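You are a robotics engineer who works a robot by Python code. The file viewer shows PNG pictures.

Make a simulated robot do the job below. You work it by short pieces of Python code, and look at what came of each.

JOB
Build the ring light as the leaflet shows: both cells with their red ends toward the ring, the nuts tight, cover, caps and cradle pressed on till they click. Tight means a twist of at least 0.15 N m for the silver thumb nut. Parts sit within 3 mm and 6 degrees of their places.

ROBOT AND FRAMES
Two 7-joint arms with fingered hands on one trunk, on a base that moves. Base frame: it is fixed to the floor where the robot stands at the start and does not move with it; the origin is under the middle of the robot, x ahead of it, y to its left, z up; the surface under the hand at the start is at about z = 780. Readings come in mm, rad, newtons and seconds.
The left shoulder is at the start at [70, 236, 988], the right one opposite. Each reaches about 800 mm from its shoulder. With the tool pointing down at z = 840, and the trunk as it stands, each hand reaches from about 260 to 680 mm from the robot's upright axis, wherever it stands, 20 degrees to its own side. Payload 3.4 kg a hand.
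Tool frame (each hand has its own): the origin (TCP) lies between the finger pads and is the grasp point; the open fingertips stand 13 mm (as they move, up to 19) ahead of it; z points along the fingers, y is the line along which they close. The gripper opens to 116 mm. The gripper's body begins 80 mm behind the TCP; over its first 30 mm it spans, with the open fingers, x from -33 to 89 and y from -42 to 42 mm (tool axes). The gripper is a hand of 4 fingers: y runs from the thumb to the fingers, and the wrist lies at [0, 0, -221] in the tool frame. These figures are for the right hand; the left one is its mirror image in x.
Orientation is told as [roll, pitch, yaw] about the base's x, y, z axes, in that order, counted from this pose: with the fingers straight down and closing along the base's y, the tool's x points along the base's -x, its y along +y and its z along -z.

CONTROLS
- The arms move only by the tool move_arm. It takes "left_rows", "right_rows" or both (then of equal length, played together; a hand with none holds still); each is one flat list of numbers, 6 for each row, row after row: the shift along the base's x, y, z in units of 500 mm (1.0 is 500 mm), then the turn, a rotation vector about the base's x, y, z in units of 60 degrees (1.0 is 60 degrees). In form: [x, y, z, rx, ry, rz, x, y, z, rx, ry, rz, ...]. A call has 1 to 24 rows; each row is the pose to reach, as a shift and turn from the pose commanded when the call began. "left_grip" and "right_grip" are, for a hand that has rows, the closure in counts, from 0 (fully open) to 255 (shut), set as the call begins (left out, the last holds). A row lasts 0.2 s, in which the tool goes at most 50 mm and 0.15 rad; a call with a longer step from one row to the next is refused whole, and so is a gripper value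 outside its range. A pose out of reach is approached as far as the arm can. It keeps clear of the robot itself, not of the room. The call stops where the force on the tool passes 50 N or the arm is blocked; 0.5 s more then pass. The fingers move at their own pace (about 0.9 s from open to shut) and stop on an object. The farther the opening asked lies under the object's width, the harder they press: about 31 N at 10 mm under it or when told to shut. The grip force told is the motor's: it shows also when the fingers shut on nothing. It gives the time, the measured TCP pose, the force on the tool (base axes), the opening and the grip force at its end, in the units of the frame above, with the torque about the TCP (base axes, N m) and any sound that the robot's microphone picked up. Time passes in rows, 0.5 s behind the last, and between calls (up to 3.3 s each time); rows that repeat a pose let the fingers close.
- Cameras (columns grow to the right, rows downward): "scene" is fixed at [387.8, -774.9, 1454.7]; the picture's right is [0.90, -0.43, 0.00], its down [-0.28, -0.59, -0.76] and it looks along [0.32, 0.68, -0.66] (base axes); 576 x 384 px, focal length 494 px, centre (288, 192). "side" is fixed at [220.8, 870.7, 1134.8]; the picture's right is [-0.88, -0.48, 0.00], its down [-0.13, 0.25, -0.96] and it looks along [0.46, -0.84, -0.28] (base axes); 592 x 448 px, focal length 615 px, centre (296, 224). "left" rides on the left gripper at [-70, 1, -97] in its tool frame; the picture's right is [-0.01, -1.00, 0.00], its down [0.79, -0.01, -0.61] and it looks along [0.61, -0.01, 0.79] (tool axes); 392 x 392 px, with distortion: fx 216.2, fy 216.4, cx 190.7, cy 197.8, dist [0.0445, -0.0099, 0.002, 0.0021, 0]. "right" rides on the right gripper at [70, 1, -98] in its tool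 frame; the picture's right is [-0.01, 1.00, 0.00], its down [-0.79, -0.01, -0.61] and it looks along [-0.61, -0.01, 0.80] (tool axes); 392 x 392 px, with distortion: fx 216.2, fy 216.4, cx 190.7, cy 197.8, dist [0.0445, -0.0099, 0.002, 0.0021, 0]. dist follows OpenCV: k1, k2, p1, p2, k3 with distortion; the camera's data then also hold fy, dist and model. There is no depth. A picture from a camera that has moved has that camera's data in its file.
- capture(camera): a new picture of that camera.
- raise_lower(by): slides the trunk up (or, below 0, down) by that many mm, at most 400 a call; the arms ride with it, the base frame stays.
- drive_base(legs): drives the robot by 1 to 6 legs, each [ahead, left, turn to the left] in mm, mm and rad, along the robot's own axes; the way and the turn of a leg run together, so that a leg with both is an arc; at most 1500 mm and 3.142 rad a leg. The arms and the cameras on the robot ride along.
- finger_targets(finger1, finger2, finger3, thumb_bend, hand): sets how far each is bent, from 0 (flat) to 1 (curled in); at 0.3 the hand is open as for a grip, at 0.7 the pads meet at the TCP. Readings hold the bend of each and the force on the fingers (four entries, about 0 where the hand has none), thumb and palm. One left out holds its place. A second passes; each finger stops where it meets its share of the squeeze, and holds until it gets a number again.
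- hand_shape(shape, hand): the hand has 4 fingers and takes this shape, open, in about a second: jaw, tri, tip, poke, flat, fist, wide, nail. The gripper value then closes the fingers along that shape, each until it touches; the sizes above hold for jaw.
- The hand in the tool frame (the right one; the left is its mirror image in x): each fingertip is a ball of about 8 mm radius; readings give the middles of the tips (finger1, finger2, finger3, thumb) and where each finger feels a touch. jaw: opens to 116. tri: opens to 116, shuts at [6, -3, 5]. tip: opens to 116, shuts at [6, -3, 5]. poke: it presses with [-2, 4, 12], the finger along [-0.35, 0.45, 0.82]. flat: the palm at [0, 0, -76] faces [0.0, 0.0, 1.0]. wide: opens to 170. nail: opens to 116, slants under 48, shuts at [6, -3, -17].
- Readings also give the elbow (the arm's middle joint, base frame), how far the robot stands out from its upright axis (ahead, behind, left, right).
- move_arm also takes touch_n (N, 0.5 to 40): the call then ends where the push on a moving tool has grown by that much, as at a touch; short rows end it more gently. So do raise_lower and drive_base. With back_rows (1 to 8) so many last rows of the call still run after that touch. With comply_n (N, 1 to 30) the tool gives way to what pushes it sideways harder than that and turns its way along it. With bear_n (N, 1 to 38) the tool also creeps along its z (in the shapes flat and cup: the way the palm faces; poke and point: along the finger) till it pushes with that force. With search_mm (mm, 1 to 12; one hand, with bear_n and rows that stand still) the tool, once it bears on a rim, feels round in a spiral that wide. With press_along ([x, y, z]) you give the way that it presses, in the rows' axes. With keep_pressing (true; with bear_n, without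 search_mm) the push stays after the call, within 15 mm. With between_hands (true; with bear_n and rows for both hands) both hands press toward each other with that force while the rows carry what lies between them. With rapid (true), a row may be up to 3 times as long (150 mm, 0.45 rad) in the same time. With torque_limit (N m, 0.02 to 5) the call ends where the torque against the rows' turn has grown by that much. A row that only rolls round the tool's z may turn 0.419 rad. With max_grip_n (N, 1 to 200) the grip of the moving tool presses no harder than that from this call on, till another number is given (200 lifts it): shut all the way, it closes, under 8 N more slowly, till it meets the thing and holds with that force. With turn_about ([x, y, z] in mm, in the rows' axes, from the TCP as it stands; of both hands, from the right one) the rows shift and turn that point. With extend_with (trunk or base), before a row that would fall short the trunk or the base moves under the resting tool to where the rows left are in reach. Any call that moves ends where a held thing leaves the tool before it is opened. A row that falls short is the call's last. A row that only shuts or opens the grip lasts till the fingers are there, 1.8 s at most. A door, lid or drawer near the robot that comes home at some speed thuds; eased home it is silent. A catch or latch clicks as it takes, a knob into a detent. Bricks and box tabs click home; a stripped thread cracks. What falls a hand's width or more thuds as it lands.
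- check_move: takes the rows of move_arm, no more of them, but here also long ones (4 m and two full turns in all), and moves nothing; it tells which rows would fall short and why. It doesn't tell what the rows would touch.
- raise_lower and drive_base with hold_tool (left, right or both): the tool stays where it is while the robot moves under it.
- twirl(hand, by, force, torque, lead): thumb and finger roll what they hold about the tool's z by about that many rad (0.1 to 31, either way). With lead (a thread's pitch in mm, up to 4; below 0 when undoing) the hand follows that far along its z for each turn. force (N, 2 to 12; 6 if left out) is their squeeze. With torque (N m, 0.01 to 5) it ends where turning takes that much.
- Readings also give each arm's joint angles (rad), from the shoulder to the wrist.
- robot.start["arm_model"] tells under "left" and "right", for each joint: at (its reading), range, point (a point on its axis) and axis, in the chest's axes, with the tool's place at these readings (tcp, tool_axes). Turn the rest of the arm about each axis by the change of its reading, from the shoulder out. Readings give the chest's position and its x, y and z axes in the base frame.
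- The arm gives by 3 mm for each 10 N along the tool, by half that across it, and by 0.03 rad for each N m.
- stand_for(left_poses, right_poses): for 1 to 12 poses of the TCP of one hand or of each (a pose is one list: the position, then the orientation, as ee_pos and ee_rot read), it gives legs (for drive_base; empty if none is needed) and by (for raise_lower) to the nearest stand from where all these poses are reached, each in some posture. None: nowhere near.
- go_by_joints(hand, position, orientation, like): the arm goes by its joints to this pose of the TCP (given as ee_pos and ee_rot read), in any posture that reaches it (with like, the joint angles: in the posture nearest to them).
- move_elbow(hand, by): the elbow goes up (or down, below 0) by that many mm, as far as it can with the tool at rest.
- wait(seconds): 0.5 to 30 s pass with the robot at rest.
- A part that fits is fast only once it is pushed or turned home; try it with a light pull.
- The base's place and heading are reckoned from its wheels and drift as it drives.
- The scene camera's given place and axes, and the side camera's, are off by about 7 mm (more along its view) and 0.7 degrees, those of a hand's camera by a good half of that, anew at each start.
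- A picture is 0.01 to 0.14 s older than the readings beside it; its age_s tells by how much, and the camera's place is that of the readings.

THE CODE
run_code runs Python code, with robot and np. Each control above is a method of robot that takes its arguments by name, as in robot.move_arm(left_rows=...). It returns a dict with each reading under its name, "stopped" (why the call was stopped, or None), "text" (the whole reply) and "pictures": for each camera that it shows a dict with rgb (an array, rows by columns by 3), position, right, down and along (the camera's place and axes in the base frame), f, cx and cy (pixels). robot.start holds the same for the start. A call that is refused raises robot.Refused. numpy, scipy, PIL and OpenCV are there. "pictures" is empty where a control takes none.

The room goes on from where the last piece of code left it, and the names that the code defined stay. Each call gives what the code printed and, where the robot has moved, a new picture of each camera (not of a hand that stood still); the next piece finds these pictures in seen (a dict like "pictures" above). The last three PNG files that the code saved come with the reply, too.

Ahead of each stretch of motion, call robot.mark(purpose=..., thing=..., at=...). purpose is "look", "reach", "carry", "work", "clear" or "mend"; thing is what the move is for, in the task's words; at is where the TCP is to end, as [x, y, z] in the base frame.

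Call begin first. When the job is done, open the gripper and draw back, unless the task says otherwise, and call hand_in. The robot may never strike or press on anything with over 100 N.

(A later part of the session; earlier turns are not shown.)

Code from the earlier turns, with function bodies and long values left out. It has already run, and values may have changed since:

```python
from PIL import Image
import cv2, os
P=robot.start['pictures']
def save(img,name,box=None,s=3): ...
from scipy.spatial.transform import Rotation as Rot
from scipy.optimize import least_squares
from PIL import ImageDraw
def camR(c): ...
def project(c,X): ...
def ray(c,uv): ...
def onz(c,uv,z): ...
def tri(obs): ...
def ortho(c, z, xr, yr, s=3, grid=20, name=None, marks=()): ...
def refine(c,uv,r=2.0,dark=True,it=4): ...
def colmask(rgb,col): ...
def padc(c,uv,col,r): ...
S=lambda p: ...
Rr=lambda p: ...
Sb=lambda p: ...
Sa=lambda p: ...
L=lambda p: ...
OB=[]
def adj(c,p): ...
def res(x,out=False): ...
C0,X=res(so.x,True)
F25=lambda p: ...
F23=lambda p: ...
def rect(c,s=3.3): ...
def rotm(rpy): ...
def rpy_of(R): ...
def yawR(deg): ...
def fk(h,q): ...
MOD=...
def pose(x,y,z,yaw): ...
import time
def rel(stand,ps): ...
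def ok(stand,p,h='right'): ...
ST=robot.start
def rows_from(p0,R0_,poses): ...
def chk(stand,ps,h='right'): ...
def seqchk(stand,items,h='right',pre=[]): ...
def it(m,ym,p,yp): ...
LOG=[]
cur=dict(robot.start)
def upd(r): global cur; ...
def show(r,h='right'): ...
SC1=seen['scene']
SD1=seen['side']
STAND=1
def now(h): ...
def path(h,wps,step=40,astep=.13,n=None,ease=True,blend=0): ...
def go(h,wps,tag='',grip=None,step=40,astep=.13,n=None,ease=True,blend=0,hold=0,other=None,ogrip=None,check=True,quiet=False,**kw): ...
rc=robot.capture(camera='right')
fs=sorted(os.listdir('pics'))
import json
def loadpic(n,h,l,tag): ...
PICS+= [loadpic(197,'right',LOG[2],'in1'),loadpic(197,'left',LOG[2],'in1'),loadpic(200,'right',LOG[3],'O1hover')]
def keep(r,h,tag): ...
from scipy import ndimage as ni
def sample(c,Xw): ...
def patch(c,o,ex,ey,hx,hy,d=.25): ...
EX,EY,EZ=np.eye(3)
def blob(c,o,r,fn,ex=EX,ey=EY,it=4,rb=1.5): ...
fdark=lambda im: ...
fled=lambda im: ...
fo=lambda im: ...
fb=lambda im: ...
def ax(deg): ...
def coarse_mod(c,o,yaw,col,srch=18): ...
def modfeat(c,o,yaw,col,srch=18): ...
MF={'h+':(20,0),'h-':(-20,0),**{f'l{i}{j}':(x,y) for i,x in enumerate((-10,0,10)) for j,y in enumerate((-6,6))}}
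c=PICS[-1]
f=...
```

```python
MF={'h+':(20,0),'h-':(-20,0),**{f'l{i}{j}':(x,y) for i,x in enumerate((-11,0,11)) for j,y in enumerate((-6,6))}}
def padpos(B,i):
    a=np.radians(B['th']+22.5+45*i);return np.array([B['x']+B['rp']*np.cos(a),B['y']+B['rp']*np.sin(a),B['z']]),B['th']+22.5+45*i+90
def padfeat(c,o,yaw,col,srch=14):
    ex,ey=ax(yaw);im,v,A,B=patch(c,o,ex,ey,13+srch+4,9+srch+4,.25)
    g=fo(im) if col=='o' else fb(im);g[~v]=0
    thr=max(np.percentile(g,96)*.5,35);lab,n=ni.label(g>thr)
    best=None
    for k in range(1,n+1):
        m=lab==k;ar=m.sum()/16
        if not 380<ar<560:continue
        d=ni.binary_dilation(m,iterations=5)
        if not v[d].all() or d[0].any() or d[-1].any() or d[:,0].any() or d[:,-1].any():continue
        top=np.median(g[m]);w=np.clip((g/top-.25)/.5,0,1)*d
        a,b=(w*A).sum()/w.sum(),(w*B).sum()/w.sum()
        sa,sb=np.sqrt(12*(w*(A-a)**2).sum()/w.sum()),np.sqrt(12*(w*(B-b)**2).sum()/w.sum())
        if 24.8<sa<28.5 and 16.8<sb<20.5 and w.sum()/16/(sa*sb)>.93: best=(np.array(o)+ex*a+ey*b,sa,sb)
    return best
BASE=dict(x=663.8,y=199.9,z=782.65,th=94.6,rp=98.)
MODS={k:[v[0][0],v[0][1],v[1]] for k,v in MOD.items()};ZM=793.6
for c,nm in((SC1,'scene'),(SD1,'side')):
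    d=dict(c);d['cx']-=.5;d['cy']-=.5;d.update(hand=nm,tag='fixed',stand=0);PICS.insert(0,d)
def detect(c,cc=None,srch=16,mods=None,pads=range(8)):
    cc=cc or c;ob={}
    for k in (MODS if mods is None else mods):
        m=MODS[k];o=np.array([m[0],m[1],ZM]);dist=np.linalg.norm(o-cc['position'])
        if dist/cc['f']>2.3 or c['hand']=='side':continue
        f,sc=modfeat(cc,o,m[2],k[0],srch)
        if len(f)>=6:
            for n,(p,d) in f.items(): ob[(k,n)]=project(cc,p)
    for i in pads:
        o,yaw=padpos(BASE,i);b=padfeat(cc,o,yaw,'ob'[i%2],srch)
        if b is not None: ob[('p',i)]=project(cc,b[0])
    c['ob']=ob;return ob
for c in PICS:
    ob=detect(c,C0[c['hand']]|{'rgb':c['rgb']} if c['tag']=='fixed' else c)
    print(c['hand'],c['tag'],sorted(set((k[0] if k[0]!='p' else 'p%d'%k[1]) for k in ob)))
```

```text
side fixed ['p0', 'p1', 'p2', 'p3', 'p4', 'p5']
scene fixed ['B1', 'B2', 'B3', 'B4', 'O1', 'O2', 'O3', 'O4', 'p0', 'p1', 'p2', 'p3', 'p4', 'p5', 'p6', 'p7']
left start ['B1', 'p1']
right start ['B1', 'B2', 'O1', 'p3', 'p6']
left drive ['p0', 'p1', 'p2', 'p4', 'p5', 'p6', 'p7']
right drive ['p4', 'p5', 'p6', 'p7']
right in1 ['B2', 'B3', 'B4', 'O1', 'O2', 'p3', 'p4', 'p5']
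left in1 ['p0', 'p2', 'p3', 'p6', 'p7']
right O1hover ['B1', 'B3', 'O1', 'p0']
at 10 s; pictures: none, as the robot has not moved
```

```python
def camadj(c,he,pn=None,sd=None):
    R=camR(c);p=c['position']+R.T@he[:3];R=Rot.from_rotvec(he[3:6]).as_matrix().T@R
    if pn is not None: p=p+pn[:3];R=R@Rot.from_rotvec(pn[3:6]).as_matrix().T
    if sd is not None:
        Q=Rot.from_rotvec([0,0,sd[2]]).as_matrix();o=np.array([660,100,0]);p=Q@(p-o)+o+[sd[0],sd[1],0];R=R@Q.T
    d=dict(c);d['right'],d['down'],d['along']=R;d['position']=p;return d
HE={k:np.zeros(6) for k in('right','left','scene','side')};SD={0:np.zeros(3),1:np.zeros(3)}
LEDZ=.8;SP,SR=.8,.0015
def featpos(key,mods,B,zm,lz):
    if key[0]=='p':return padpos(B,key[1])[0]
    m=mods[key[0]];ex,ey=ax(m[2]);x,y=MF[key[1]]
    return np.array([m[0],m[1],zm+(lz if key[1][0]=='l' else 0)])+ex*x+ey*y
def BA(pics,ref=1,verbose=True):
    global HE,SD,MODS,BASE,ZM,LEDZ
    pics=[c for c in pics if len(c.get('ob',{}))>0]
    mk=list(MODS);hk=list(HE);sk=[s for s in SD if s!=ref];bk=['x','y','z','th','rp']
    x0=np.r_[np.concatenate([HE[k] for k in hk]),np.concatenate([SD[k] for k in sk]),np.concatenate([MODS[k] for k in mk]),[BASE[k] for k in bk],ZM,LEDZ,np.concatenate([c.get('pn',np.zeros(6)) for c in pics])]
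    def un(x):
        i=0;he={k:x[6*j:6*j+6] for j,k in enumerate(hk)};i=6*len(hk)
        sd={k:x[i+3*j:i+3*j+3] for j,k in enumerate(sk)};sd[ref]=np.zeros(3);i+=3*len(sk)
        mo={k:x[i+3*j:i+3*j+3] for j,k in enumerate(mk)};i+=3*len(mk)
        B=dict(zip(bk,x[i:i+5]));i+=5
        return he,sd,mo,B,x[i],x[i+1],x[i+2:].reshape(-1,6)
    ng=len(x0)-6*len(pics)
    def f(x):
        he,sd,mo,B,zm,lz,pn=un(x);r=[];cache={}
        for c,n in zip(pics,pn):
            cc=camadj(c,he[c['hand']],n,sd[c['stand']])
            for k in c['ob']:
                if k not in cache:cache[k]=featpos(k,mo,B,zm,lz)
            e=project(cc,np.array([cache[k] for k in c['ob']]))-np.array(list(c['ob'].values()))
            c['rms']=e.std();r.append(e.ravel()/.15);r.append(n/np.array([SP]*3+[SR]*3))
        for k in hk:
            sp,sr=(6,.009) if k in('scene','side') else (3,.005);r.append(he[k]/np.array([sp]*3+[sr]*3))
        for k in sk:r.append(sd[k]/[15,15,.03])
        r.append([(lz-.8)/.5]);r.append((x[6*len(hk)+3*len(sk):][:3*len(mk)]-x0[6*len(hk)+3*len(sk):][:3*len(mk)])/30)
        return np.concatenate(r)
    from scipy.sparse import lil_matrix
    m=len(f(x0));Sp=lil_matrix((m,len(x0)),dtype=int);Sp[:,:ng]=1;i=0
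    for j,c in enumerate(pics):
        n=2*len(c['ob'])+6;Sp[i:i+n,ng+6*j:ng+6*j+6]=1;i+=n
    from scipy.optimize._numdiff import approx_derivative,group_columns
    Sp=Sp.tocsr();gr=group_columns(Sp)
    jac=lambda x:approx_derivative(f,x,method='2-point',abs_step=1e-6,sparsity=(Sp,gr)).toarray()
    so=least_squares(f,x0,jac=jac,loss='soft_l1',x_scale='jac',max_nfev=25);f(so.x)
    HE,SD,MODS,BASE,ZM,LEDZ,pn=un(so.x)
    for c,n in zip(pics,pn):c['pn']=n
    if verbose:
        sg=np.sqrt(np.diag(np.linalg.inv(so.jac.T@so.jac)));k6=np.array([1,1,1,57.3,57.3,57.3])
        for j,k in enumerate(hk):print(k,HE[k]*k6,'+-',sg[6*j:6*j+6]*k6)
        print('stands',{k:v*[1,1,57.3] for k,v in SD.items()});print({k:round(v,2) for k,v in BASE.items()},'zm',ZM,LEDZ,'sig',sg[ng-7:ng])
        for c in pics[-14:]:print(c['hand'],c['tag'],len(c['ob']),'rms %.2f'%c['rms'],c['pn']*k6)
def cal(c,pn=True): return camadj(c,HE[c['hand']],c.get('pn') if pn else None,SD[c['stand']])
t=time.time();BA(PICS)
for c in PICS:
    if c['hand'] in('left','right'):detect(c,cal(c),4)
BA(PICS);print(time.time()-t);print(MODS)
```

```text
right [ 4.65 -0.29 -2.87 -0.12  0.26  0.42] +- [2.19 2.08 2.92 0.1  0.13 0.14]
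left [ 2.77 -4.91 -2.64 -0.23 -0.01 -0.13] +- [2.37 3.14 2.55 0.17 0.15 0.16]
scene [-0.7   4.02  9.09 -0.39  0.03 -0.03] +- [2.74 2.87 3.06 0.12 0.16 0.14]
side [ 2.92  4.25  1.22 -0.31  0.34  0.27] +- [4.14 3.26 3.33 0.12 0.2  0.15]
stands {0: array([-1.8 , -3.87, -0.22]), 1: array([0., 0., 0.])}
{'x': np.float64(662.44), 'y': np.float64(196.4), 'z': np.float64(783.63), 'th': np.float64(94.42), 'rp': np.float64(98.14)} zm 794.3467474409365 0.8548223982808226 sig [2.23 2.22 3.01 0.17 0.17 2.96 0.08]
side fixed 6 rms 0.11 [-0.04 -0.03 -0.06  0.01 -0.   -0.01]
scene fixed 72 rms 0.08 [-0.01  0.04 -0.1  -0.01  0.    0.  ]
left start 9 rms 0.10 [ 0.37 -0.08  0.12 -0.01 -0.02 -0.01]
right start 26 rms 0.07 [-0.3   0.04  0.18 -0.02 -0.    0.04]
left drive 7 rms 0.06 [ 0.13 -0.01  0.02  0.    0.    0.03]
right drive 4 rms 0.02 [-0.02  0.4   0.17  0.06  0.   -0.  ]
right in1 43 rms 0.06 [ 0.18  0.36  0.18 -0.01 -0.01 -0.02]
left in1 5 rms 0.07 [-0.23 -0.08 -0.13  0.    0.04 -0.01]
right O1hover 24 rms 0.08 [ 0.08 -0.59 -0.45  0.01  0.02 -0.01]
right [ 4.28 -0.81 -5.08 -0.16  0.26  0.41] +- [2.21 2.15 2.97 0.1  0.13 0.15]
left [ 3.44 -2.85 -2.87 -0.26  0.03 -0.15] +- [2.45 3.02 2.67 0.16 0.15 0.16]
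scene [-1.4   3.85  7.37 -0.37  0.01 -0.02] +- [2.72 2.9  3.14 0.12 0.16 0.15]
side [ 5.22  2.71  0.6  -0.3   0.3   0.25] +- [4.37 3.29 3.31 0.12 0.2  0.15]
stands {0: array([-1.41, -4.61, -0.21]), 1: array([0., 0., 0.])}
{'x': np.float64(661.25), 'y': np.float64(194.98), 'z': np.float64(785.34), 'th': np.float64(94.47), 'rp': np.float64(98.16)} zm 795.8573308690201 0.8549825027716609 sig [2.18 2.3  3.07 0.18 0.17 3.02 0.08]
side fixed 6 rms 0.11 [-0.06 -0.03 -0.05  0.01 -0.   -0.01]
scene fixed 72 rms 0.08 [-0.01  0.03 -0.1  -0.01  0.    0.  ]
left start 9 rms 0.10 [ 0.38  0.03 -0.03  0.   -0.02 -0.01]
right start 26 rms 0.07 [-0.29 -0.04  0.13 -0.02 -0.01  0.03]
left drive 7 rms 0.06 [ 0.17 -0.04  0.12 -0.    0.    0.04]
right drive 4 rms 0.03 [ 0.03  0.18  0.28  0.04 -0.    0.02]
right in1 44 rms 0.09 [ 0.08  0.51  0.1  -0.02 -0.02 -0.07]
left in1 5 rms 0.06 [-0.26 -0.18 -0.07 -0.    0.04 -0.01]
right O1hover 24 rms 0.08 [-0.02 -0.42 -0.43  0.02  0.04  0.  ]
15.203757286071777
{'O1': array([641.82, -58.34,  44.41]), 'O2': array([ 820.11, -114.69,  104.55]), 'O3': array([ 841.92, -346.95,   92.97]), 'O4': array([ 691.32, -401.38,   91.86]), 'B1': array([567.95, -44.76,  72.37]), 'B2': array([639.31,  -1.05, 169.84]), 'B3': array([701.43, -50.53,  91.91]), 'B4': array([ 825.93, -200.7 ,   89.82])}
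at 10 s; pictures: none, as the robot has not moved
```

```python
def mount(h):
    cs=[c for c in PICS if c['hand']==h]
    p=np.mean([c['R'].T@(c['position']-c['tcp']) for c in cs],0)
    R=Rot.from_matrix([c['R'].T@camR(c).T for c in cs]).mean().as_matrix().T
    return p,R
print(mount('right'),mount('left'))
MNT={'right':np.array([69.6,.6,-97.5]),'left':np.array([-69.6,1.4,-97.2])}
def toolcam(c,he=None):
    h=c['hand'];d=dict(c);d['position']=MNT[h];d['right'],d['down'],d['along']=mount(h)[1]
    return camadj(d,HE[h] if he is None else he)
def overlay(c,cc,name,box=(0,0,392,392),s=3,spheres=(),pts=(),lines=()):
    im=Image.fromarray(c['rgb']).crop(box);im=im.resize((int(im.width*s),int(im.height*s)),Image.BICUBIC);d=ImageDraw.Draw(im)
    tf=lambda uv:[tuple(v) for v in (np.array(uv).reshape(-1,2)+.5-box[:2])*s]
    for o,r in spheres:
        n=np.array(o)-cc['position'];n=n/np.linalg.norm(n);a=np.cross(n,[.3,.5,.1]);a/=np.linalg.norm(a);b=np.cross(n,a);t=np.linspace(0,2*np.pi,40)[:,None]
        d.line(tf(project(cc,o+r*(np.cos(t)*a+np.sin(t)*b))),fill=(255,0,0))
    for p in pts:
        (u,v),=tf(project(cc,np.array(p)));d.line([(u-4,v),(u+4,v)],fill=(255,0,255));d.line([(u,v-4),(u,v+4)],fill=(255,0,255))
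    for l in lines:d.line(tf(project(cc,np.array(l))),fill=(0,255,0))
    if name:im.save(name)
    return im
c=PICS[-1];tc=toolcam(c);print(tc['position'])
overlay(c,tc,'a.png',(80,120,300,260),6,spheres=[([x,y,5],8) for x in(19,-19) for y in(28.5,-28.5)])
c=PICS[-3];overlay(c,tc,'b.png',(20,120,370,260),4,spheres=[([x,y,5],8) for x in(19,-19) for y in(66,-66)]);
```

```text
(array([ 69.07,  -0.06, -96.43]), array([[-0.01,  1.  , -0.  ],
       [-0.79, -0.01, -0.61],
       [-0.61, -0.01,  0.79]])) (array([-69.18,   1.89, -96.95]), array([[-0.01, -1.  , -0.  ],
       [ 0.79, -0.01, -0.61],
       [ 0.61, -0.01,  0.79]]))
[  73.29    4.92 -101.05]
at 10 s; pictures: a.png, b.png
```

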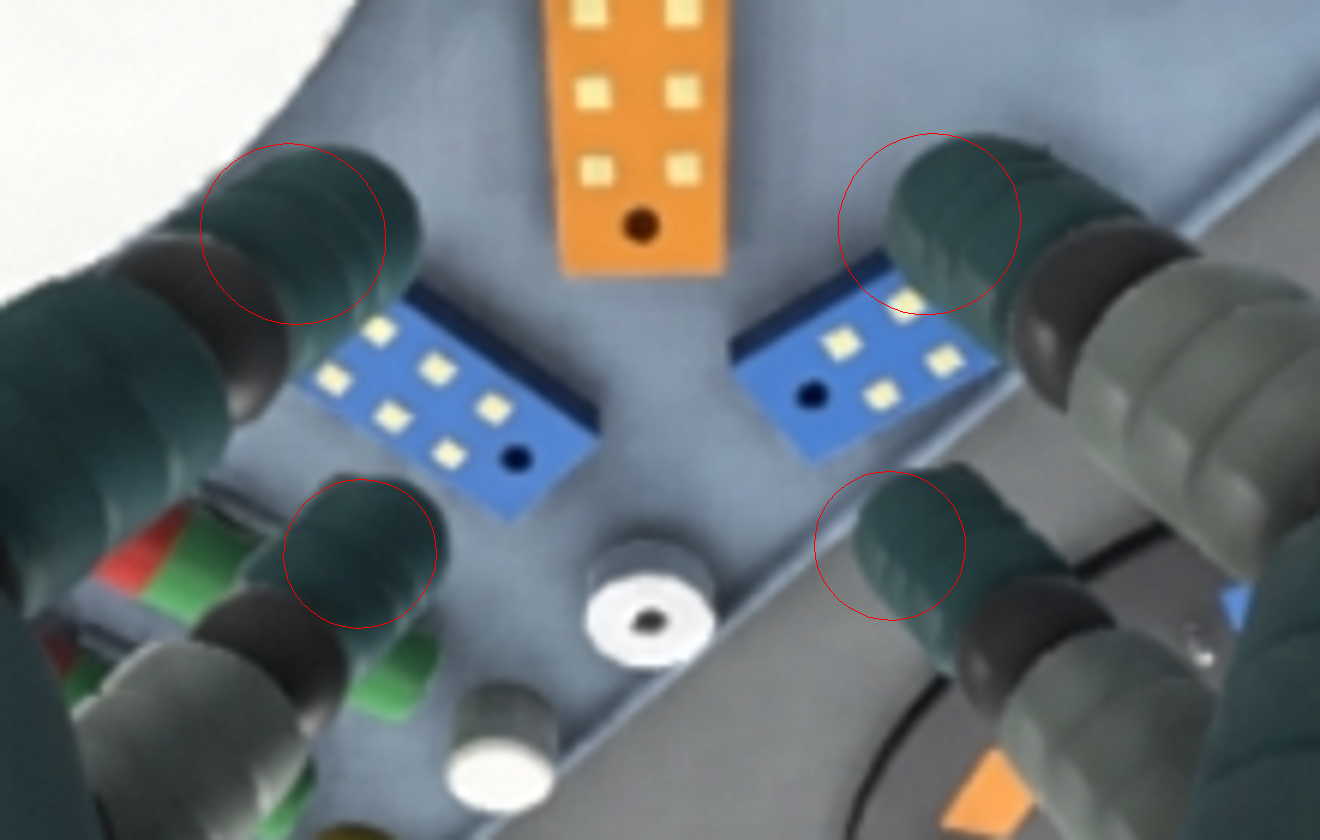

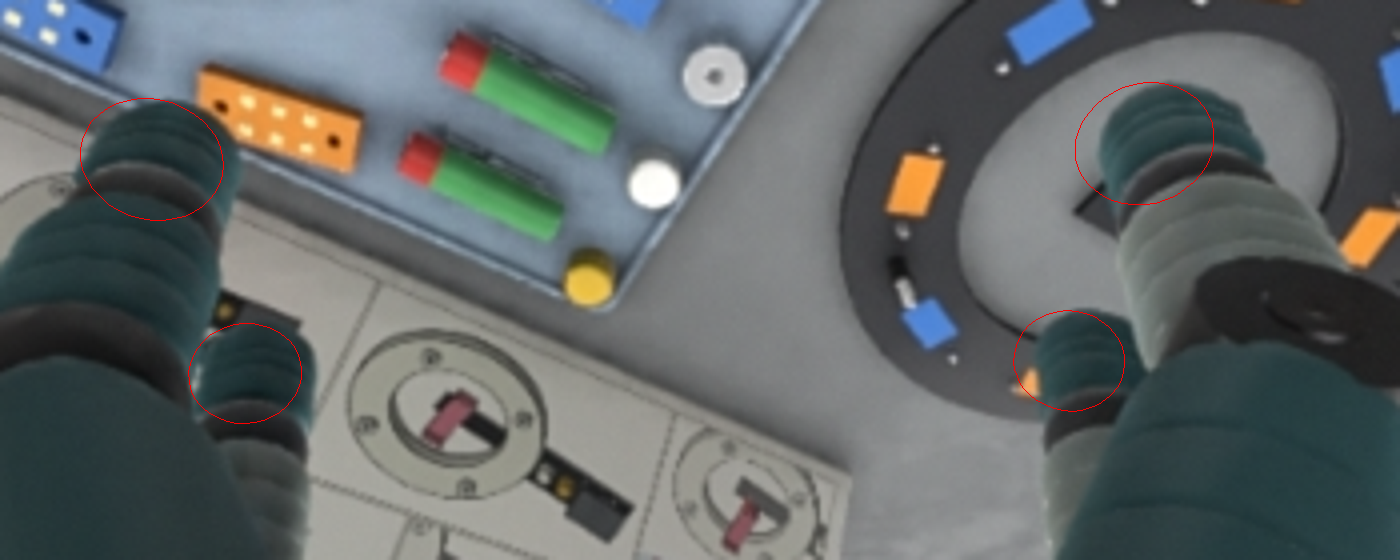

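```python
import inspect
TIPOBS={'right':[((19,0,5),0,188.5,.6),((-19,0,5),0,188.2,.6)]}
tc=toolcam(PICS[-1]);
for x,dv in((19,.4),(-19,-.9)): TIPOBS['right'].append(((x,0,5),1,project(tc,np.array([x,0,5.]))[1]+dv,1.5))
print(TIPOBS)
RM={h:mount(h)[1] for h in('left','right')}
def toolcam(h,he=None):
    if isinstance(h,dict):d=dict(h);h=d['hand']
    else:d=dict(P[h])
    d['position']=MNT[h];d['right'],d['down'],d['along']=RM[h]
    return camadj(d,HE[h] if he is None else he)
EXTRA=[]
def BA(pics,ref=1,verbose=True,last=8):
    global HE,SD,MODS,BASE,ZM,LEDZ
    pics=[c for c in pics if len(c.get('ob',{}))>0]
    mk=list(MODS);hk=list(HE);sk=[s for s in SD if s!=ref];bk=['x','y','z','th','rp']
    x0=np.r_[np.concatenate([HE[k] for k in hk]),np.concatenate([SD[k] for k in sk]),np.concatenate([MODS[k] for k in mk]),[BASE[k] for k in bk],ZM,LEDZ,np.concatenate([c.get('pn',np.zeros(6)) for c in pics])]
    def un(x):
        i=0;he={k:x[6*j:6*j+6] for j,k in enumerate(hk)};i=6*len(hk)
        sd={k:x[i+3*j:i+3*j+3] for j,k in enumerate(sk)};sd[ref]=np.zeros(3);i+=3*len(sk)
        mo={k:x[i+3*j:i+3*j+3] for j,k in enumerate(mk)};i+=3*len(mk)
        B=dict(zip(bk,x[i:i+5]));i+=5
        return he,sd,mo,B,x[i],x[i+1],x[i+2:].reshape(-1,6)
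    ng=len(x0)-6*len(pics)
    def f(x):
        he,sd,mo,B,zm,lz,pn=un(x);r=[];cache={}
        for c,n in zip(pics,pn):
            cc=camadj(c,he[c['hand']],n,sd[c['stand']])
            for k in c['ob']:
                if k not in cache:cache[k]=featpos(k,mo,B,zm,lz)
            e=project(cc,np.array([cache[k] for k in c['ob']]))-np.array(list(c['ob'].values()))
            c['rms']=np.sqrt((e**2).mean());r.append(e.ravel()/.15);r.append(n/np.array([SP]*3+[SR]*3))
        for k in hk:
            sp,sr=(6,.009) if k in('scene','side') else (3,.005);r.append(he[k]/np.array([sp]*3+[sr]*3))
            if k in TIPOBS:
                tc=toolcam(k,he[k]);r.append([(project(tc,np.array(p,float))[j]-v)/s for p,j,v,s in TIPOBS[k]])
        for g in EXTRA:r.append(g(he,B,zm))
        for k in sk:r.append(sd[k]/[15,15,.03])
        r.append([(lz-.8)/.5]);r.append((x[6*len(hk)+3*len(sk):][:3*len(mk)]-x0[6*len(hk)+3*len(sk):][:3*len(mk)])/30)
        return np.concatenate(r)
    from scipy.sparse import lil_matrix
    m=len(f(x0));Sp=lil_matrix((m,len(x0)),dtype=int);Sp[:,:ng]=1;i=0
    for j,c in enumerate(pics):
        n=2*len(c['ob'])+6;Sp[i:i+n,ng+6*j:ng+6*j+6]=1;i+=n
    from scipy.optimize._numdiff import approx_derivative,group_columns
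    Sp=Sp.tocsr();gr=group_columns(Sp)
    jac=lambda x:approx_derivative(f,x,method='2-point',abs_step=1e-6,sparsity=(Sp,gr)).toarray()
    x=x0.copy()
    for it_ in range(5):
        r=f(x);J=jac(x);w=1/np.sqrt(np.sqrt(1+(r/2)**2));dx=np.linalg.lstsq(J*w[:,None],-r*w,rcond=None)[0];x=x+dx
        if np.abs(dx).max()<.02:break
    f(x)
    HE,SD,MODS,BASE,ZM,LEDZ,pn=un(x);BASE={k:float(v) for k,v in BASE.items()}
    for c,n in zip(pics,pn):c['pn']=n
    if verbose:
        sg=np.sqrt(np.diag(np.linalg.inv(J.T@J)));k6=np.array([1,1,1,57.3,57.3,57.3])
        for j,k in enumerate(hk[:2]):print(k,HE[k]*k6,'+-',sg[6*j:6*j+6]*k6,toolcam(k)['position'])
        print('stands',{k:v*[1,1,57.3] for k,v in SD.items()});print({k:round(v,2) for k,v in BASE.items()},'zm %.2f'%ZM,'sig',sg[ng-7:ng])
        for c in pics[-last:]:print(c['hand'],c['tag'],len(c['ob']),'rms %.2f'%c['rms'],c['pn']*k6)
BA(PICS);print(MODS)
tc=toolcam('right')
def onplane(c,uv,p0,n):
    d=ray(c,uv);t=((np.array(p0)-c['position'])@n)/(d@n);return np.squeeze(c['position']+d*t[:,None])
for nm,uv,x in[('tipR',(728,470),19),('distR',(793,520),19),('midR',(985,585),25),('tipL',(408,477),19),('distL',(338,522),19),('midL',(165,635),19),('tipRf',(703,628),-19),('distRf',(757,683),-19),('distLf',(378,688),-19)]:
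    print(nm,onplane(tc,np.array(uv)/3-.5,[x,0,0],EX))
for nm,uv,x in[('open distR',(1170/4+19.5,190/4+119.5),19),('open midR',(1320/4+19.5,320/4+119.5),25)]:print(nm,onplane(tc,np.array(uv),[x,0,0],EX))
```

```text
{'right': [((19, 0, 5), 0, 188.5, 0.6), ((-19, 0, 5), 0, 188.2, 0.6), ((19, 0, 5), 1, np.float64(158.4023011035428), 1.5), ((-19, 0, 5), 1, np.float64(210.13172293476597), 1.5)]}
right [ 0.81 -0.84 -5.56 -0.21  0.3   0.36] +- [0.33 0.64 1.72 0.08 0.1  0.11] [  73.64    1.45 -101.41]
left [ 6.2  -2.55 -3.14 -0.24  0.1  -0.19] +- [1.24 1.87 1.36 0.14 0.13 0.13] [-73.6   -4.76 -98.14]
stands {0: array([ 0.29, -4.45, -0.2 ]), 1: array([0., 0., 0.])}
{'x': 662.69, 'y': 192.01, 'z': 785.99, 'th': 94.55, 'rp': 98.15} zm 796.32 sig [1.12 0.84 1.59 0.13 0.15 1.55 0.07]
scene fixed 72 rms 0.08 [ 0.01 -0.   -0.12 -0.01  0.    0.  ]
left start 9 rms 0.10 [ 0.2  -0.1  -0.11 -0.   -0.01 -0.02]
right start 26 rms 0.07 [-0.13  0.18  0.04 -0.02 -0.01  0.02]
left drive 7 rms 0.07 [ 0.34  0.03  0.22  0.   -0.01  0.05]
right drive 4 rms 0.03 [ 0.29  0.36  0.34  0.07 -0.03  0.02]
right in1 44 rms 0.08 [-0.03  0.54  0.1  -0.03 -0.01 -0.08]
left in1 5 rms 0.06 [-0.22 -0.22 -0.06 -0.    0.04 -0.01]
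right O1hover 24 rms 0.08 [-0.39 -0.72 -0.38  0.01  0.06  0.02]
{'O1': array([643.61, -61.21,  44.47]), 'O2': array([ 821.94, -117.38,  104.59]), 'O3': array([ 844.  , -349.62,   93.03]), 'O4': array([ 693.49, -404.24,   91.9 ]), 'B1': array([569.73, -47.74,  72.47]), 'B2': array([641.04,  -3.92, 169.91]), 'B3': array([703.2 , -53.33,  91.94]), 'B4': array([ 827.84, -203.37,   89.89])}
tipR [19.   29.72  6.05]
distR [ 19.    36.58 -11.67]
midR [ 25.    51.38 -37.39]
tipL [ 19.   -28.39   5.22]
distL [ 19.   -36.71 -10.2 ]
midL [ 19.   -50.96 -37.55]
tipRf [-19.    29.43   6.36]
distRf [-19.    37.2  -10.41]
distLf [-19.   -37.62 -10.34]
open distR [19.   61.24 -6.95]
open midR [ 25.    57.21 -40.45]
at 10 s; pictures: none, as the robot has not moved
```

```python
def pic(h,tag): return [c for c in PICS if c['hand']==h and c['tag']==tag][-1]
cs={'scene':cal(pic('scene','fixed')),'side':cal(pic('side','fixed')),'right':cal(pic('right','start')),'left':cal(pic('left','start'))}
PT={}
for n in['R1','R2','R3','R4','N1','N2','N3','N4']:
    o=[(cs[c],u) for k,c,u in OB if k==n];PT[n],e=tri(o);print(n,PT[n],np.abs(e).max())
DC=np.mean([PT['R%d'%i] for i in(1,2,3,4)],0);print(DC,[np.linalg.norm(PT['R%d'%i]-DC) for i in(1,2,3,4)])
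c=cal(pic('right','O1hover'))
def circ(o,r,n=120): t=np.linspace(0,2*np.pi,n);return np.array(o)+np.c_[r*np.cos(t),r*np.sin(t),0*t]
m=MODS['O1'];ex,ey=ax(m[2]);o=np.array([m[0],m[1],ZM])
def modbox(o,yaw,h=0):
    ex,ey=ax(yaw);return np.array([o+ex*a+ey*b-EZ*h for a,b in[(27.5,11.5),(27.5,-11.5),(-27.5,-11.5),(-27.5,11.5),(27.5,11.5)]])
Ls=[circ(DC,125),circ(DC,75),circ(DC-EZ*17,75)]
for k in('O1','B1','B2','B3'):
    q=np.array([*MODS[k][:2],ZM]);Ls+=[modbox(q,MODS[k][2]),modbox(q,MODS[k][2],8)]
overlay(c,c,'a.png',(0,0,320,240),4.5,lines=[l[(project(c,l)>-20).all(1)&(project(c,l)<420).all(1)] for l in Ls])
for sh in(0,4,6):
    s=np.arange(0,60,.1);p=o+ex*(sh-19)-ey*s[:,None];print(sh,s[np.argmax(np.linalg.norm((p-DC)[:,:2],axis=1)<125)])
```

```text
R1 [ 595.33 -153.99  805.4 ] 0.17802593242535636
R2 [ 738.85 -142.61  805.86] 0.2427955928154688
R3 [ 750.33 -286.    805.28] 0.13668742698149572
R4 [ 606.33 -297.55  805.25] 0.09082405225456114
N1 [711.76   4.9  800.83] 0.1576603322197343
N2 [ 829.45 -285.81  799.55] 0.029409735610300913
N3 [ 846.2  -407.91  799.53] 0.0902783122838855
N4 [ 642.76 -374.78  798.45] 0.024971108760041716
[ 672.71 -220.04  805.45] [np.float64(101.7327937756555), np.float64(101.83227802099702), np.float64(101.8651524623602), np.float64(102.04999595592297)]
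0 31.200000000000003
4 34.2
6 35.7
at 10 s; pictures: a.png
```

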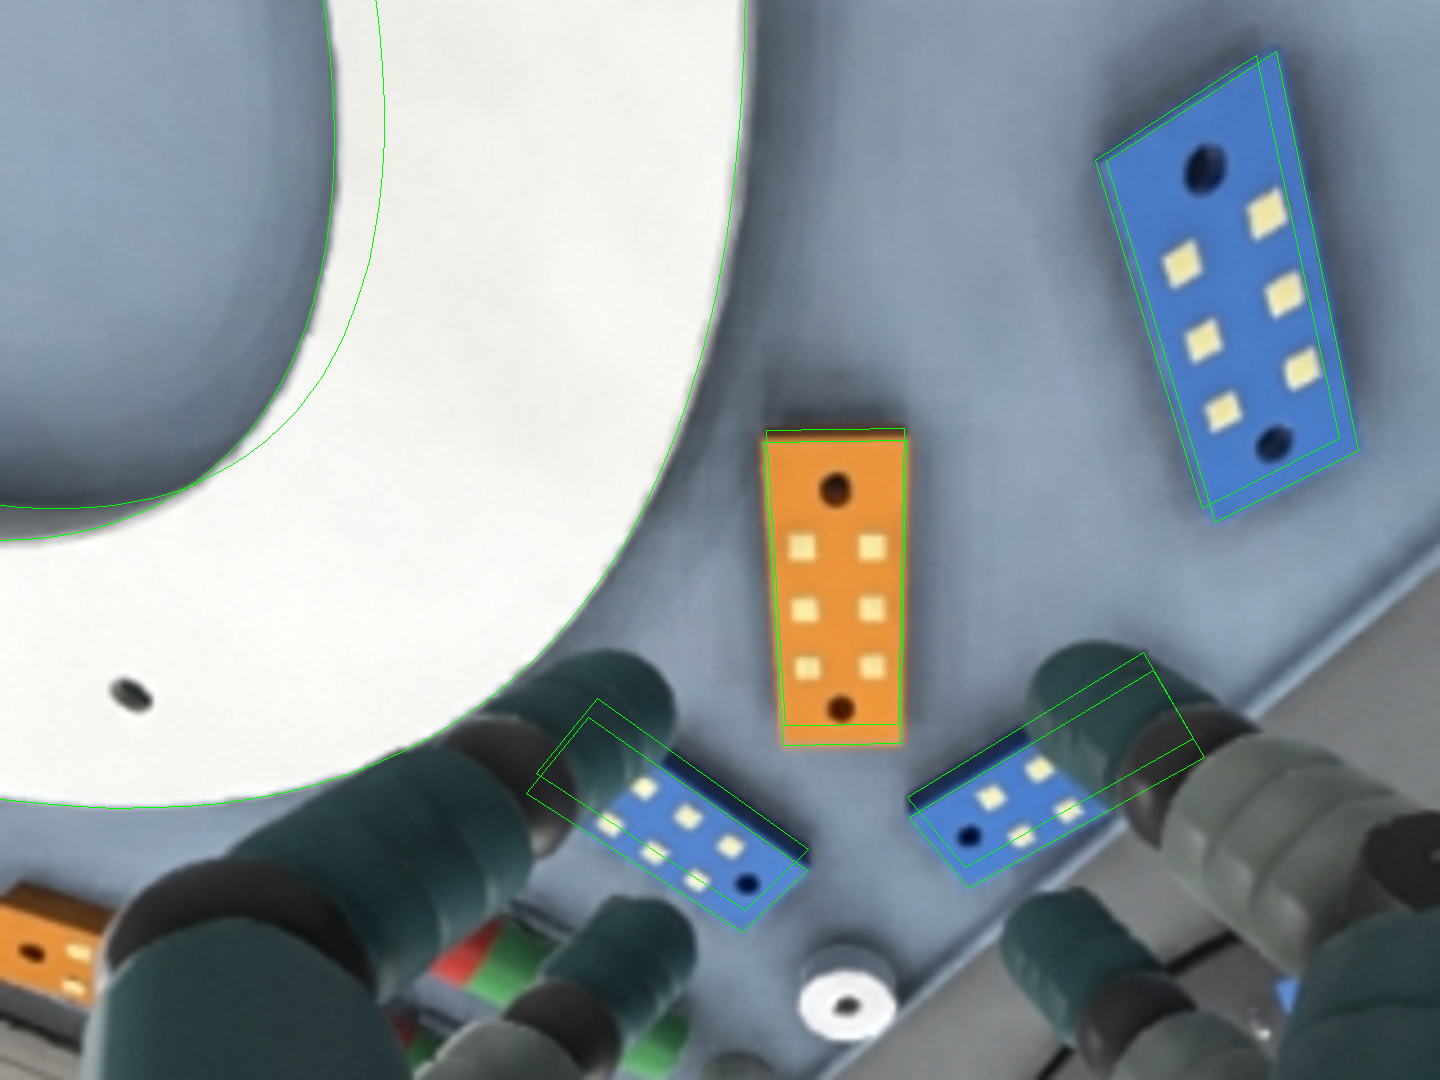

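```python
GONE=set()
def loc(c,srch=5,mods=None,pads=None,verbose=True):
    c.pop('pn',None)
    detect(c,cal(c,False),srch,[k for k in MODS if k not in GONE] if mods is None else mods,[i for i in range(8) if i not in GONE] if pads is None else pads)
    if not c['ob']:
        if verbose:print('no features')
        return
    Xw=np.array([featpos(k,MODS,BASE,ZM,LEDZ) for k in c['ob']]);U=np.array(list(c['ob'].values()))
    f=lambda n:np.r_[(project(camadj(c,HE[c['hand']],n,SD[c['stand']]),Xw)-U).ravel()/.15,n/np.array([SP]*3+[SR]*3)]
    s=least_squares(f,np.zeros(6),loss='soft_l1',x_scale=[1,1,1,.002,.002,.002]);c['pn']=s.x;c['rms']=np.sqrt((s.fun[:-6]**2).mean())*.15
    if verbose:print(c['tag'],sorted(set((k[0] if k[0]!='p' else 'p%d'%k[1]) for k in c['ob'])),'rms %.2f'%c['rms'],s.x*[1,1,1,57.3,57.3,57.3])
def toolpose(c):
    cc=cal(c);tc=toolcam(c['hand']);R=camR(cc).T@camR(tc);return cc['position']-R@tc['position'],R
LAST={}
def keep(r,h,tag):
    c=dict(robot.capture(camera=h)['pictures'][h]);c['tcp']=np.array(cur[h+'_ee_pos']);c['R']=rotm(cur[h+'_ee_rot']);c['tag']=tag;c['hand']=h;c['tips']=np.array(cur[h+'_fingertips']);c['stand']=STAND;c['t']=cur['t']
    PICS.append(c);LAST[h]=c;return c
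LAST={'right':pic('right','O1hover'),'left':pic('left','in1')}
def now(h): return toolpose(LAST[h])
def pp(h='right'):
    p,R=now(h);print('est',p,np.degrees(rpy_of(R)))
pp()
m=MODS['O1'];ex,ey=ax(m[2]);G=np.array([m[0],m[1],0])+ex*5+ey*1.5;print(G)
r=go('right',[(G+EZ*818,m[2])],'O1pre',grip=192,step=25)
c=LAST['right'];loc(c);pp();print(cur['right_fingertips'])
overlay(c,toolcam('right'),'a.png',(60,60,330,290),4.5,spheres=[(t,8) for t in c['tips']]);
```

```text
est [647.6  -54.62 864.4 ] [ 0.    0.1  44.56]
[646.13 -56.64   0.  ]
t 11.3 stopped None | pos [644.3, -57.5, 820.5] rot [ 0.06  0.   44.29] F [-0.3, 0.1, 0.1] M [0.02, 0.0, 0.0] gap 27.4 grip 0.0
{"right joints allow a turn about the tool's z of": [0.873, -5.061]}
O1pre ['B1', 'O1'] rms 0.09 [ 0.21 -0.19  0.26  0.01  0.03 -0.08]
est [646.31 -56.74 818.13] [-0.02  0.03 44.45]
[[19.3, 21.9, 4.8], [-19.4, 22.1, 5.4], [-19.8, -22.1, 5.0], [18.9, -21.5, 5.2]]
at 11 s; pictures: scene, right, side, a.png
```

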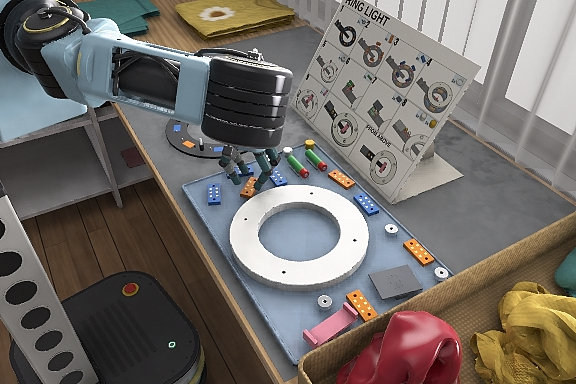

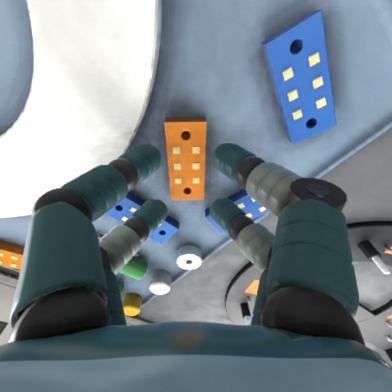

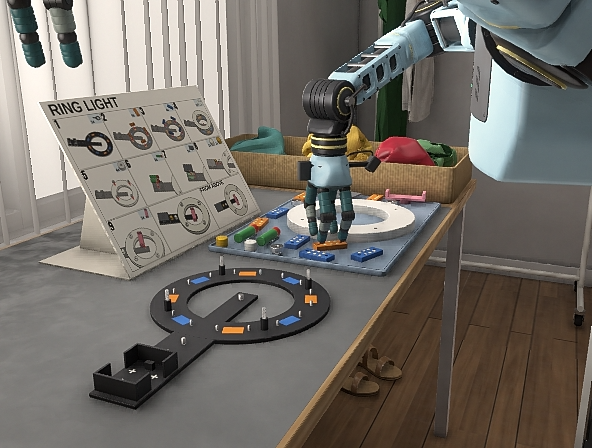

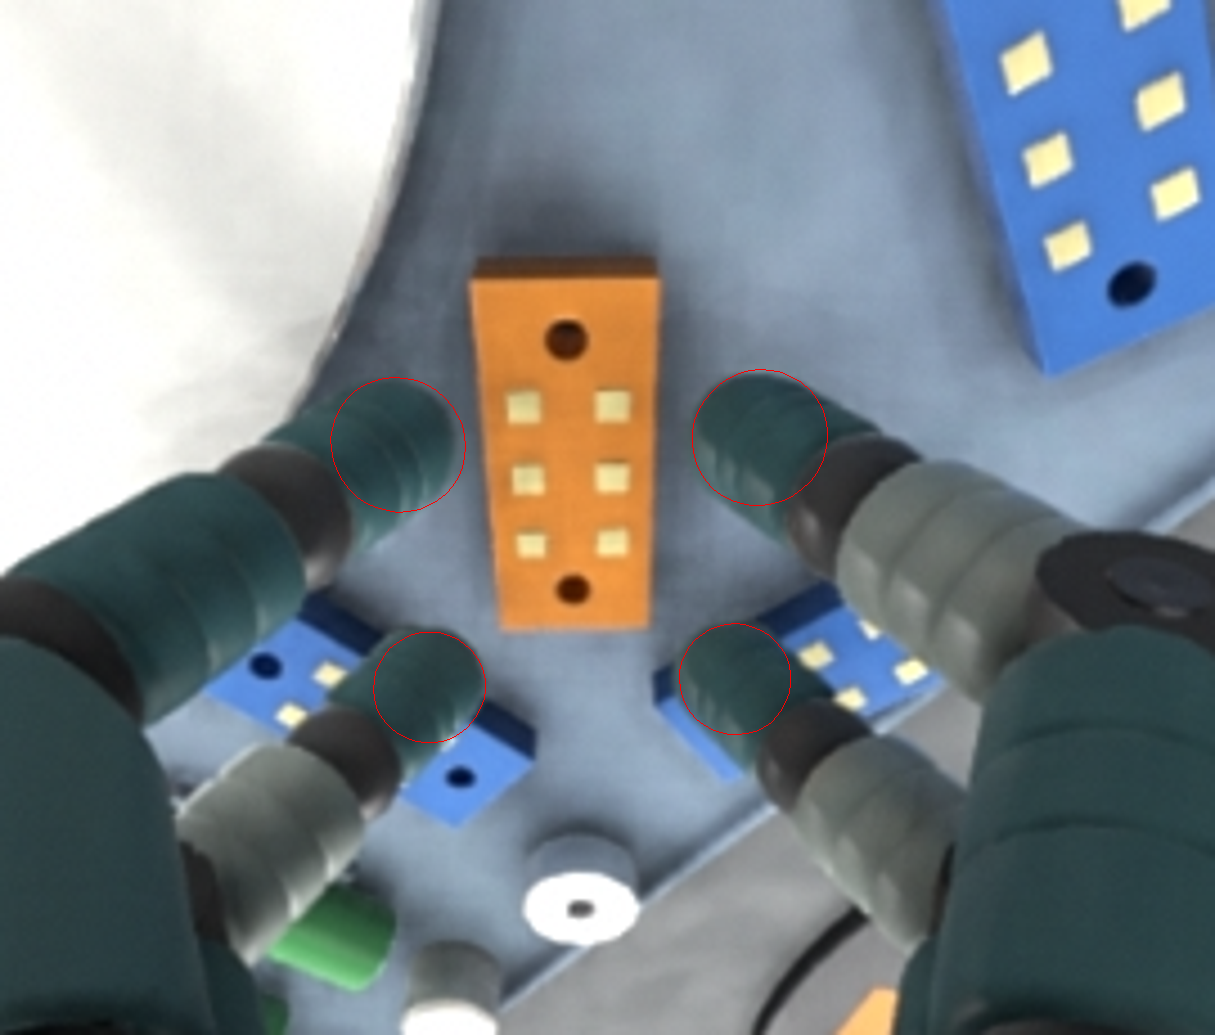

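```python
G=np.array([m[0],m[1],0])+ex*5+ey*.4
r=go('right',[(G+EZ*810,m[2]),(G+EZ*797,m[2])],'O1down',step=2.5,ease=False,touch_n=2.5)
c=LAST['right'];loc(c);pp();print(r['text'])
overlay(c,toolcam('right'),'a.png',(60,60,330,290),4.5,spheres=[(t,8) for t in c['tips']]);
```

```text
t 13.8 stopped stopped in row 9 (right hand): the force on the tool changed by as much as was asked; the commanded pose now lies on the row's line, as far along as the tool got | pos [645.7, -56.0, 800.9] rot [ 0.06  0.   44.63] F [-0.1, 0.9, 1.3] M [-0.02, 0.0, -0.03] gap 28.9 grip 0.1
{'right_touch': [[19.6, 23.7, 14.0], None, None, [21.0, -28.9, 7.2]], "right joints allow a turn about the tool's z of": [0.873, -5.061], 'stopped in row 9 (right hand)': "the force on the tool changed by as much as was asked; the commanded pose now lies on the row's line, as far along as the tool got"}
O1down ['B1', 'O1'] rms 0.09 [ 0.53  0.57  0.22 -0.02 -0.02 -0.05]
est [647.55 -56.8  800.18] [-0.06  0.03 44.48]
t: 13.8
left_ee_pos: [656.8, 527.7, 1121.6]
left_ee_rot: [-0.003, 0.0, 0.264]
left_contact_force: [-0.4, -0.4, 0.5]
left_moment: [0.04, 0.04, 0.02]
left_finger_gap: 115.9
left_gripper_force: 0.2
left_shape: jaw
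left_bend: [0.3, 0.3, 0.3, 0.3]
left_finger forces: [0.1, 0.0, 0.0, 0.0, 0.0, 0.0]
left_fingertips: [[-18.8, 65.3, 5.4], [19.1, 65.8, 4.9], [19.1, -65.8, 4.8], [-19.1, -65.8, 5.2]]
left_joint angles: [2.1, 0.909, -1.728, 1.452, -1.274, 1.866, -1.002]
left_elbow: [372.6, 590.6, 1247.4]
right_ee_pos: [645.7, -56.0, 800.9]
right_ee_rot: [0.001, 0.0, 0.779]
right_contact_force: [-0.1, 0.9, 1.3]
right_moment: [-0.02, 0.0, -0.03]
right_finger_gap: 28.9
right_gripper_force: 0.1
right_shape: jaw
right_bend: [0.6, 0.6, 0.6, 0.6]
right_finger forces: [0.4, 0.1, 0.2, 0.0, 0.6, 0.1]
right_fingertips: [[19.3, 22.6, 3.9], [-19.1, 22.2, 3.5], [-19.8, -22.1, 5.0], [18.5, -22.1, 3.9]]
right_touch: [[19.6, 23.7, 14.0], -, -, [21.0, -28.9, 7.2]]
right_joint angles: [1.71, 1.239, -2.21, 2.265, -1.88, 1.155, 2.128]
right_elbow: [555.8, -318.0, 1152.4]
right joints allow a turn about the tool's z of: [0.873, -5.061]
trunk travel left (down, up): [-662.0, 278.0]
robot x, y, heading: [250.3, 104.3, 0.256]
stands out: [593.0, 263.0, 501.0, 558.0]
chest position: [255.6, 109.6, 1156.0]
chest axes: [[0.9673, 0.2537, -0.0024], [-0.2537, 0.9673, -0.0001], [0.0023, 0.0007, 1.0]]
stopped in row 9 (right hand): the force on the tool changed by as much as was asked; the commanded pose now lies on the row's line, as far along as the tool got
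at 14 s; pictures: scene, right, side, a.png
```

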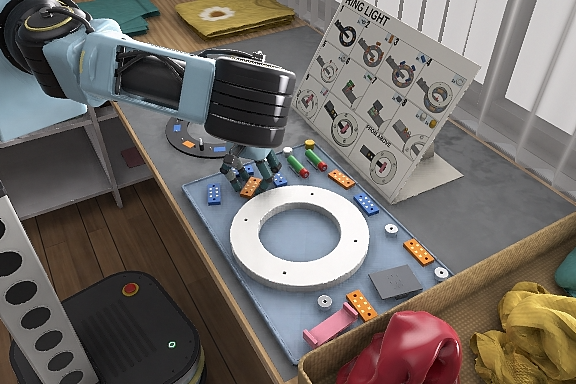

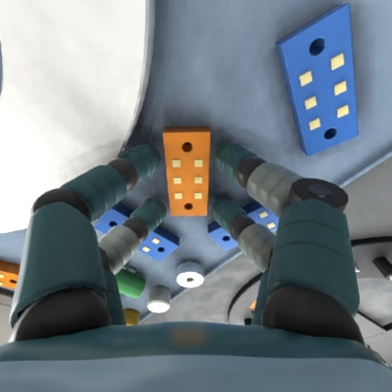

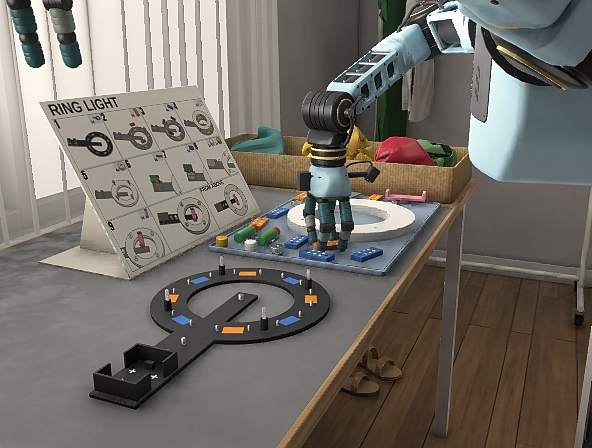

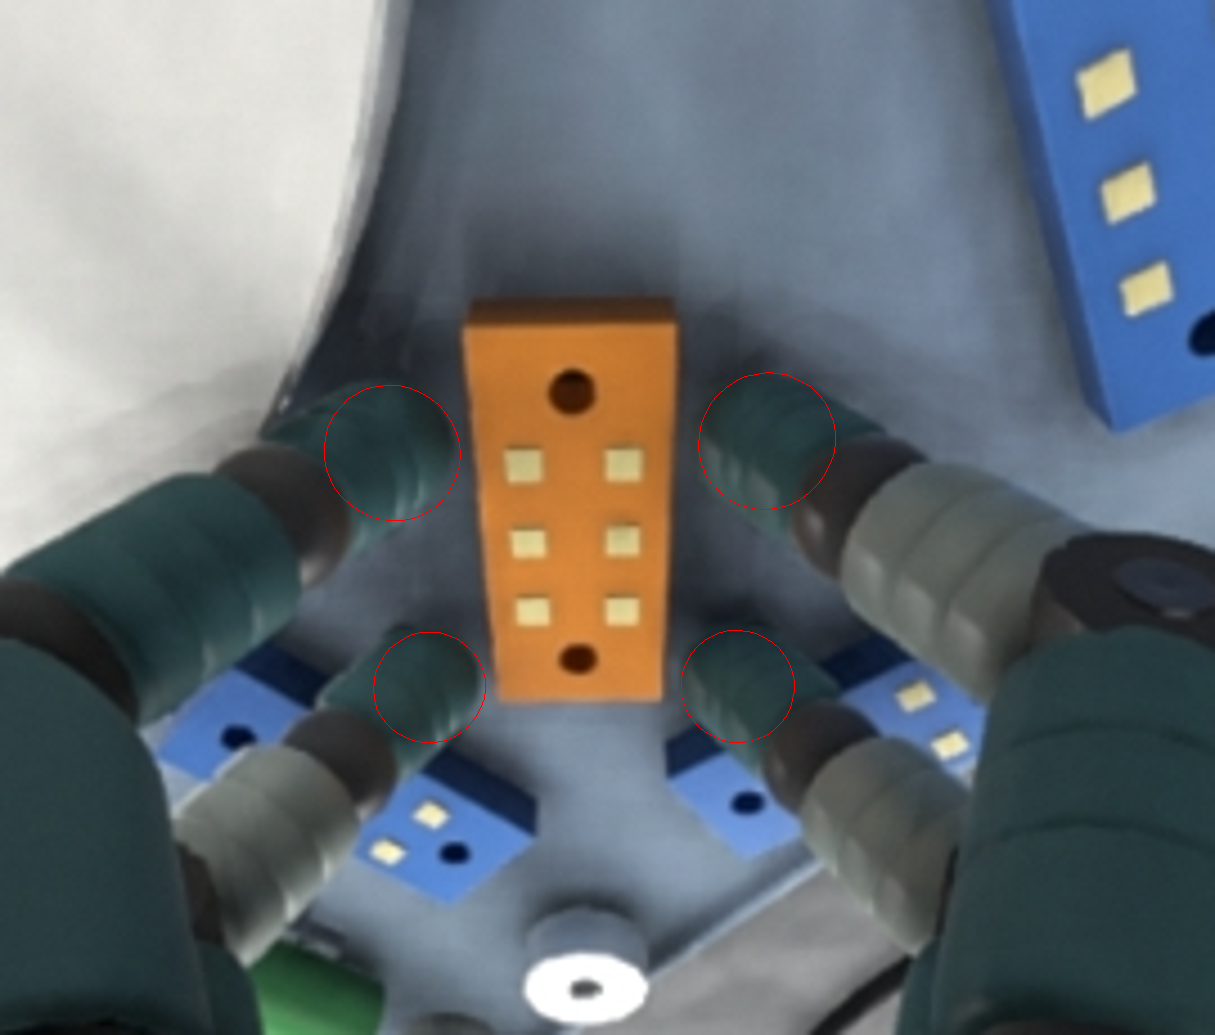

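```python
def still(h,tag='',n=1,grip=None,**kw):
    a={h+'_rows':[0.]*6*n}
    if grip is not None:a[h+'_grip']=int(grip)
    r=upd(robot.move_arm(**a,**kw));keep(r,h,tag);show(r,h)
    ex_={k:v for k,v in r.items() if k not in robot.start and 'joints allow' not in k}
    if ex_:print(ex_)
    return r
r=still('right','O1grip',grip=255,max_grip_n=12)
print(r['right_fingertips'],r['right_finger forces'])
c=LAST['right'];loc(c,mods=['B1']);pp()
overlay(c,toolcam('right'),'a.png',(60,60,330,290),4.5,spheres=[(t,8) for t in c['tips']]);
```

```text
t 14.8 stopped None | pos [646.4, -57.3, 802.3] rot [ 0.06  0.   44.63] F [0.0, 0.2, 0.8] M [0.03, -0.02, 0.01] gap 21.1 grip 12.4
{'left_mean force': [0.08, 0.13, -0.14], 'right_mean force': [0.02, 0.17, 1.78], 'right_touch': [[19.1, 12.3, 5.7], [-18.4, 12.1, 5.2], [-18.9, -12.2, 5.3], [18.6, -11.7, 4.1]]}
[[19.2, 17.8, 3.6], [-19.2, 17.9, 3.8], [-19.6, -17.3, 3.5], [19.2, -17.9, 3.6]] [8.2, 8.5, 8.8, 0.0, 8.0, 0.1]
O1grip ['B1'] rms 0.10 [ 0.52 -0.53 -0.99 -0.03 -0.   -0.05]
est [648.3  -56.92 800.14] [ 0.05  0.05 44.46]
at 15 s; pictures: scene, right, side, a.png
```

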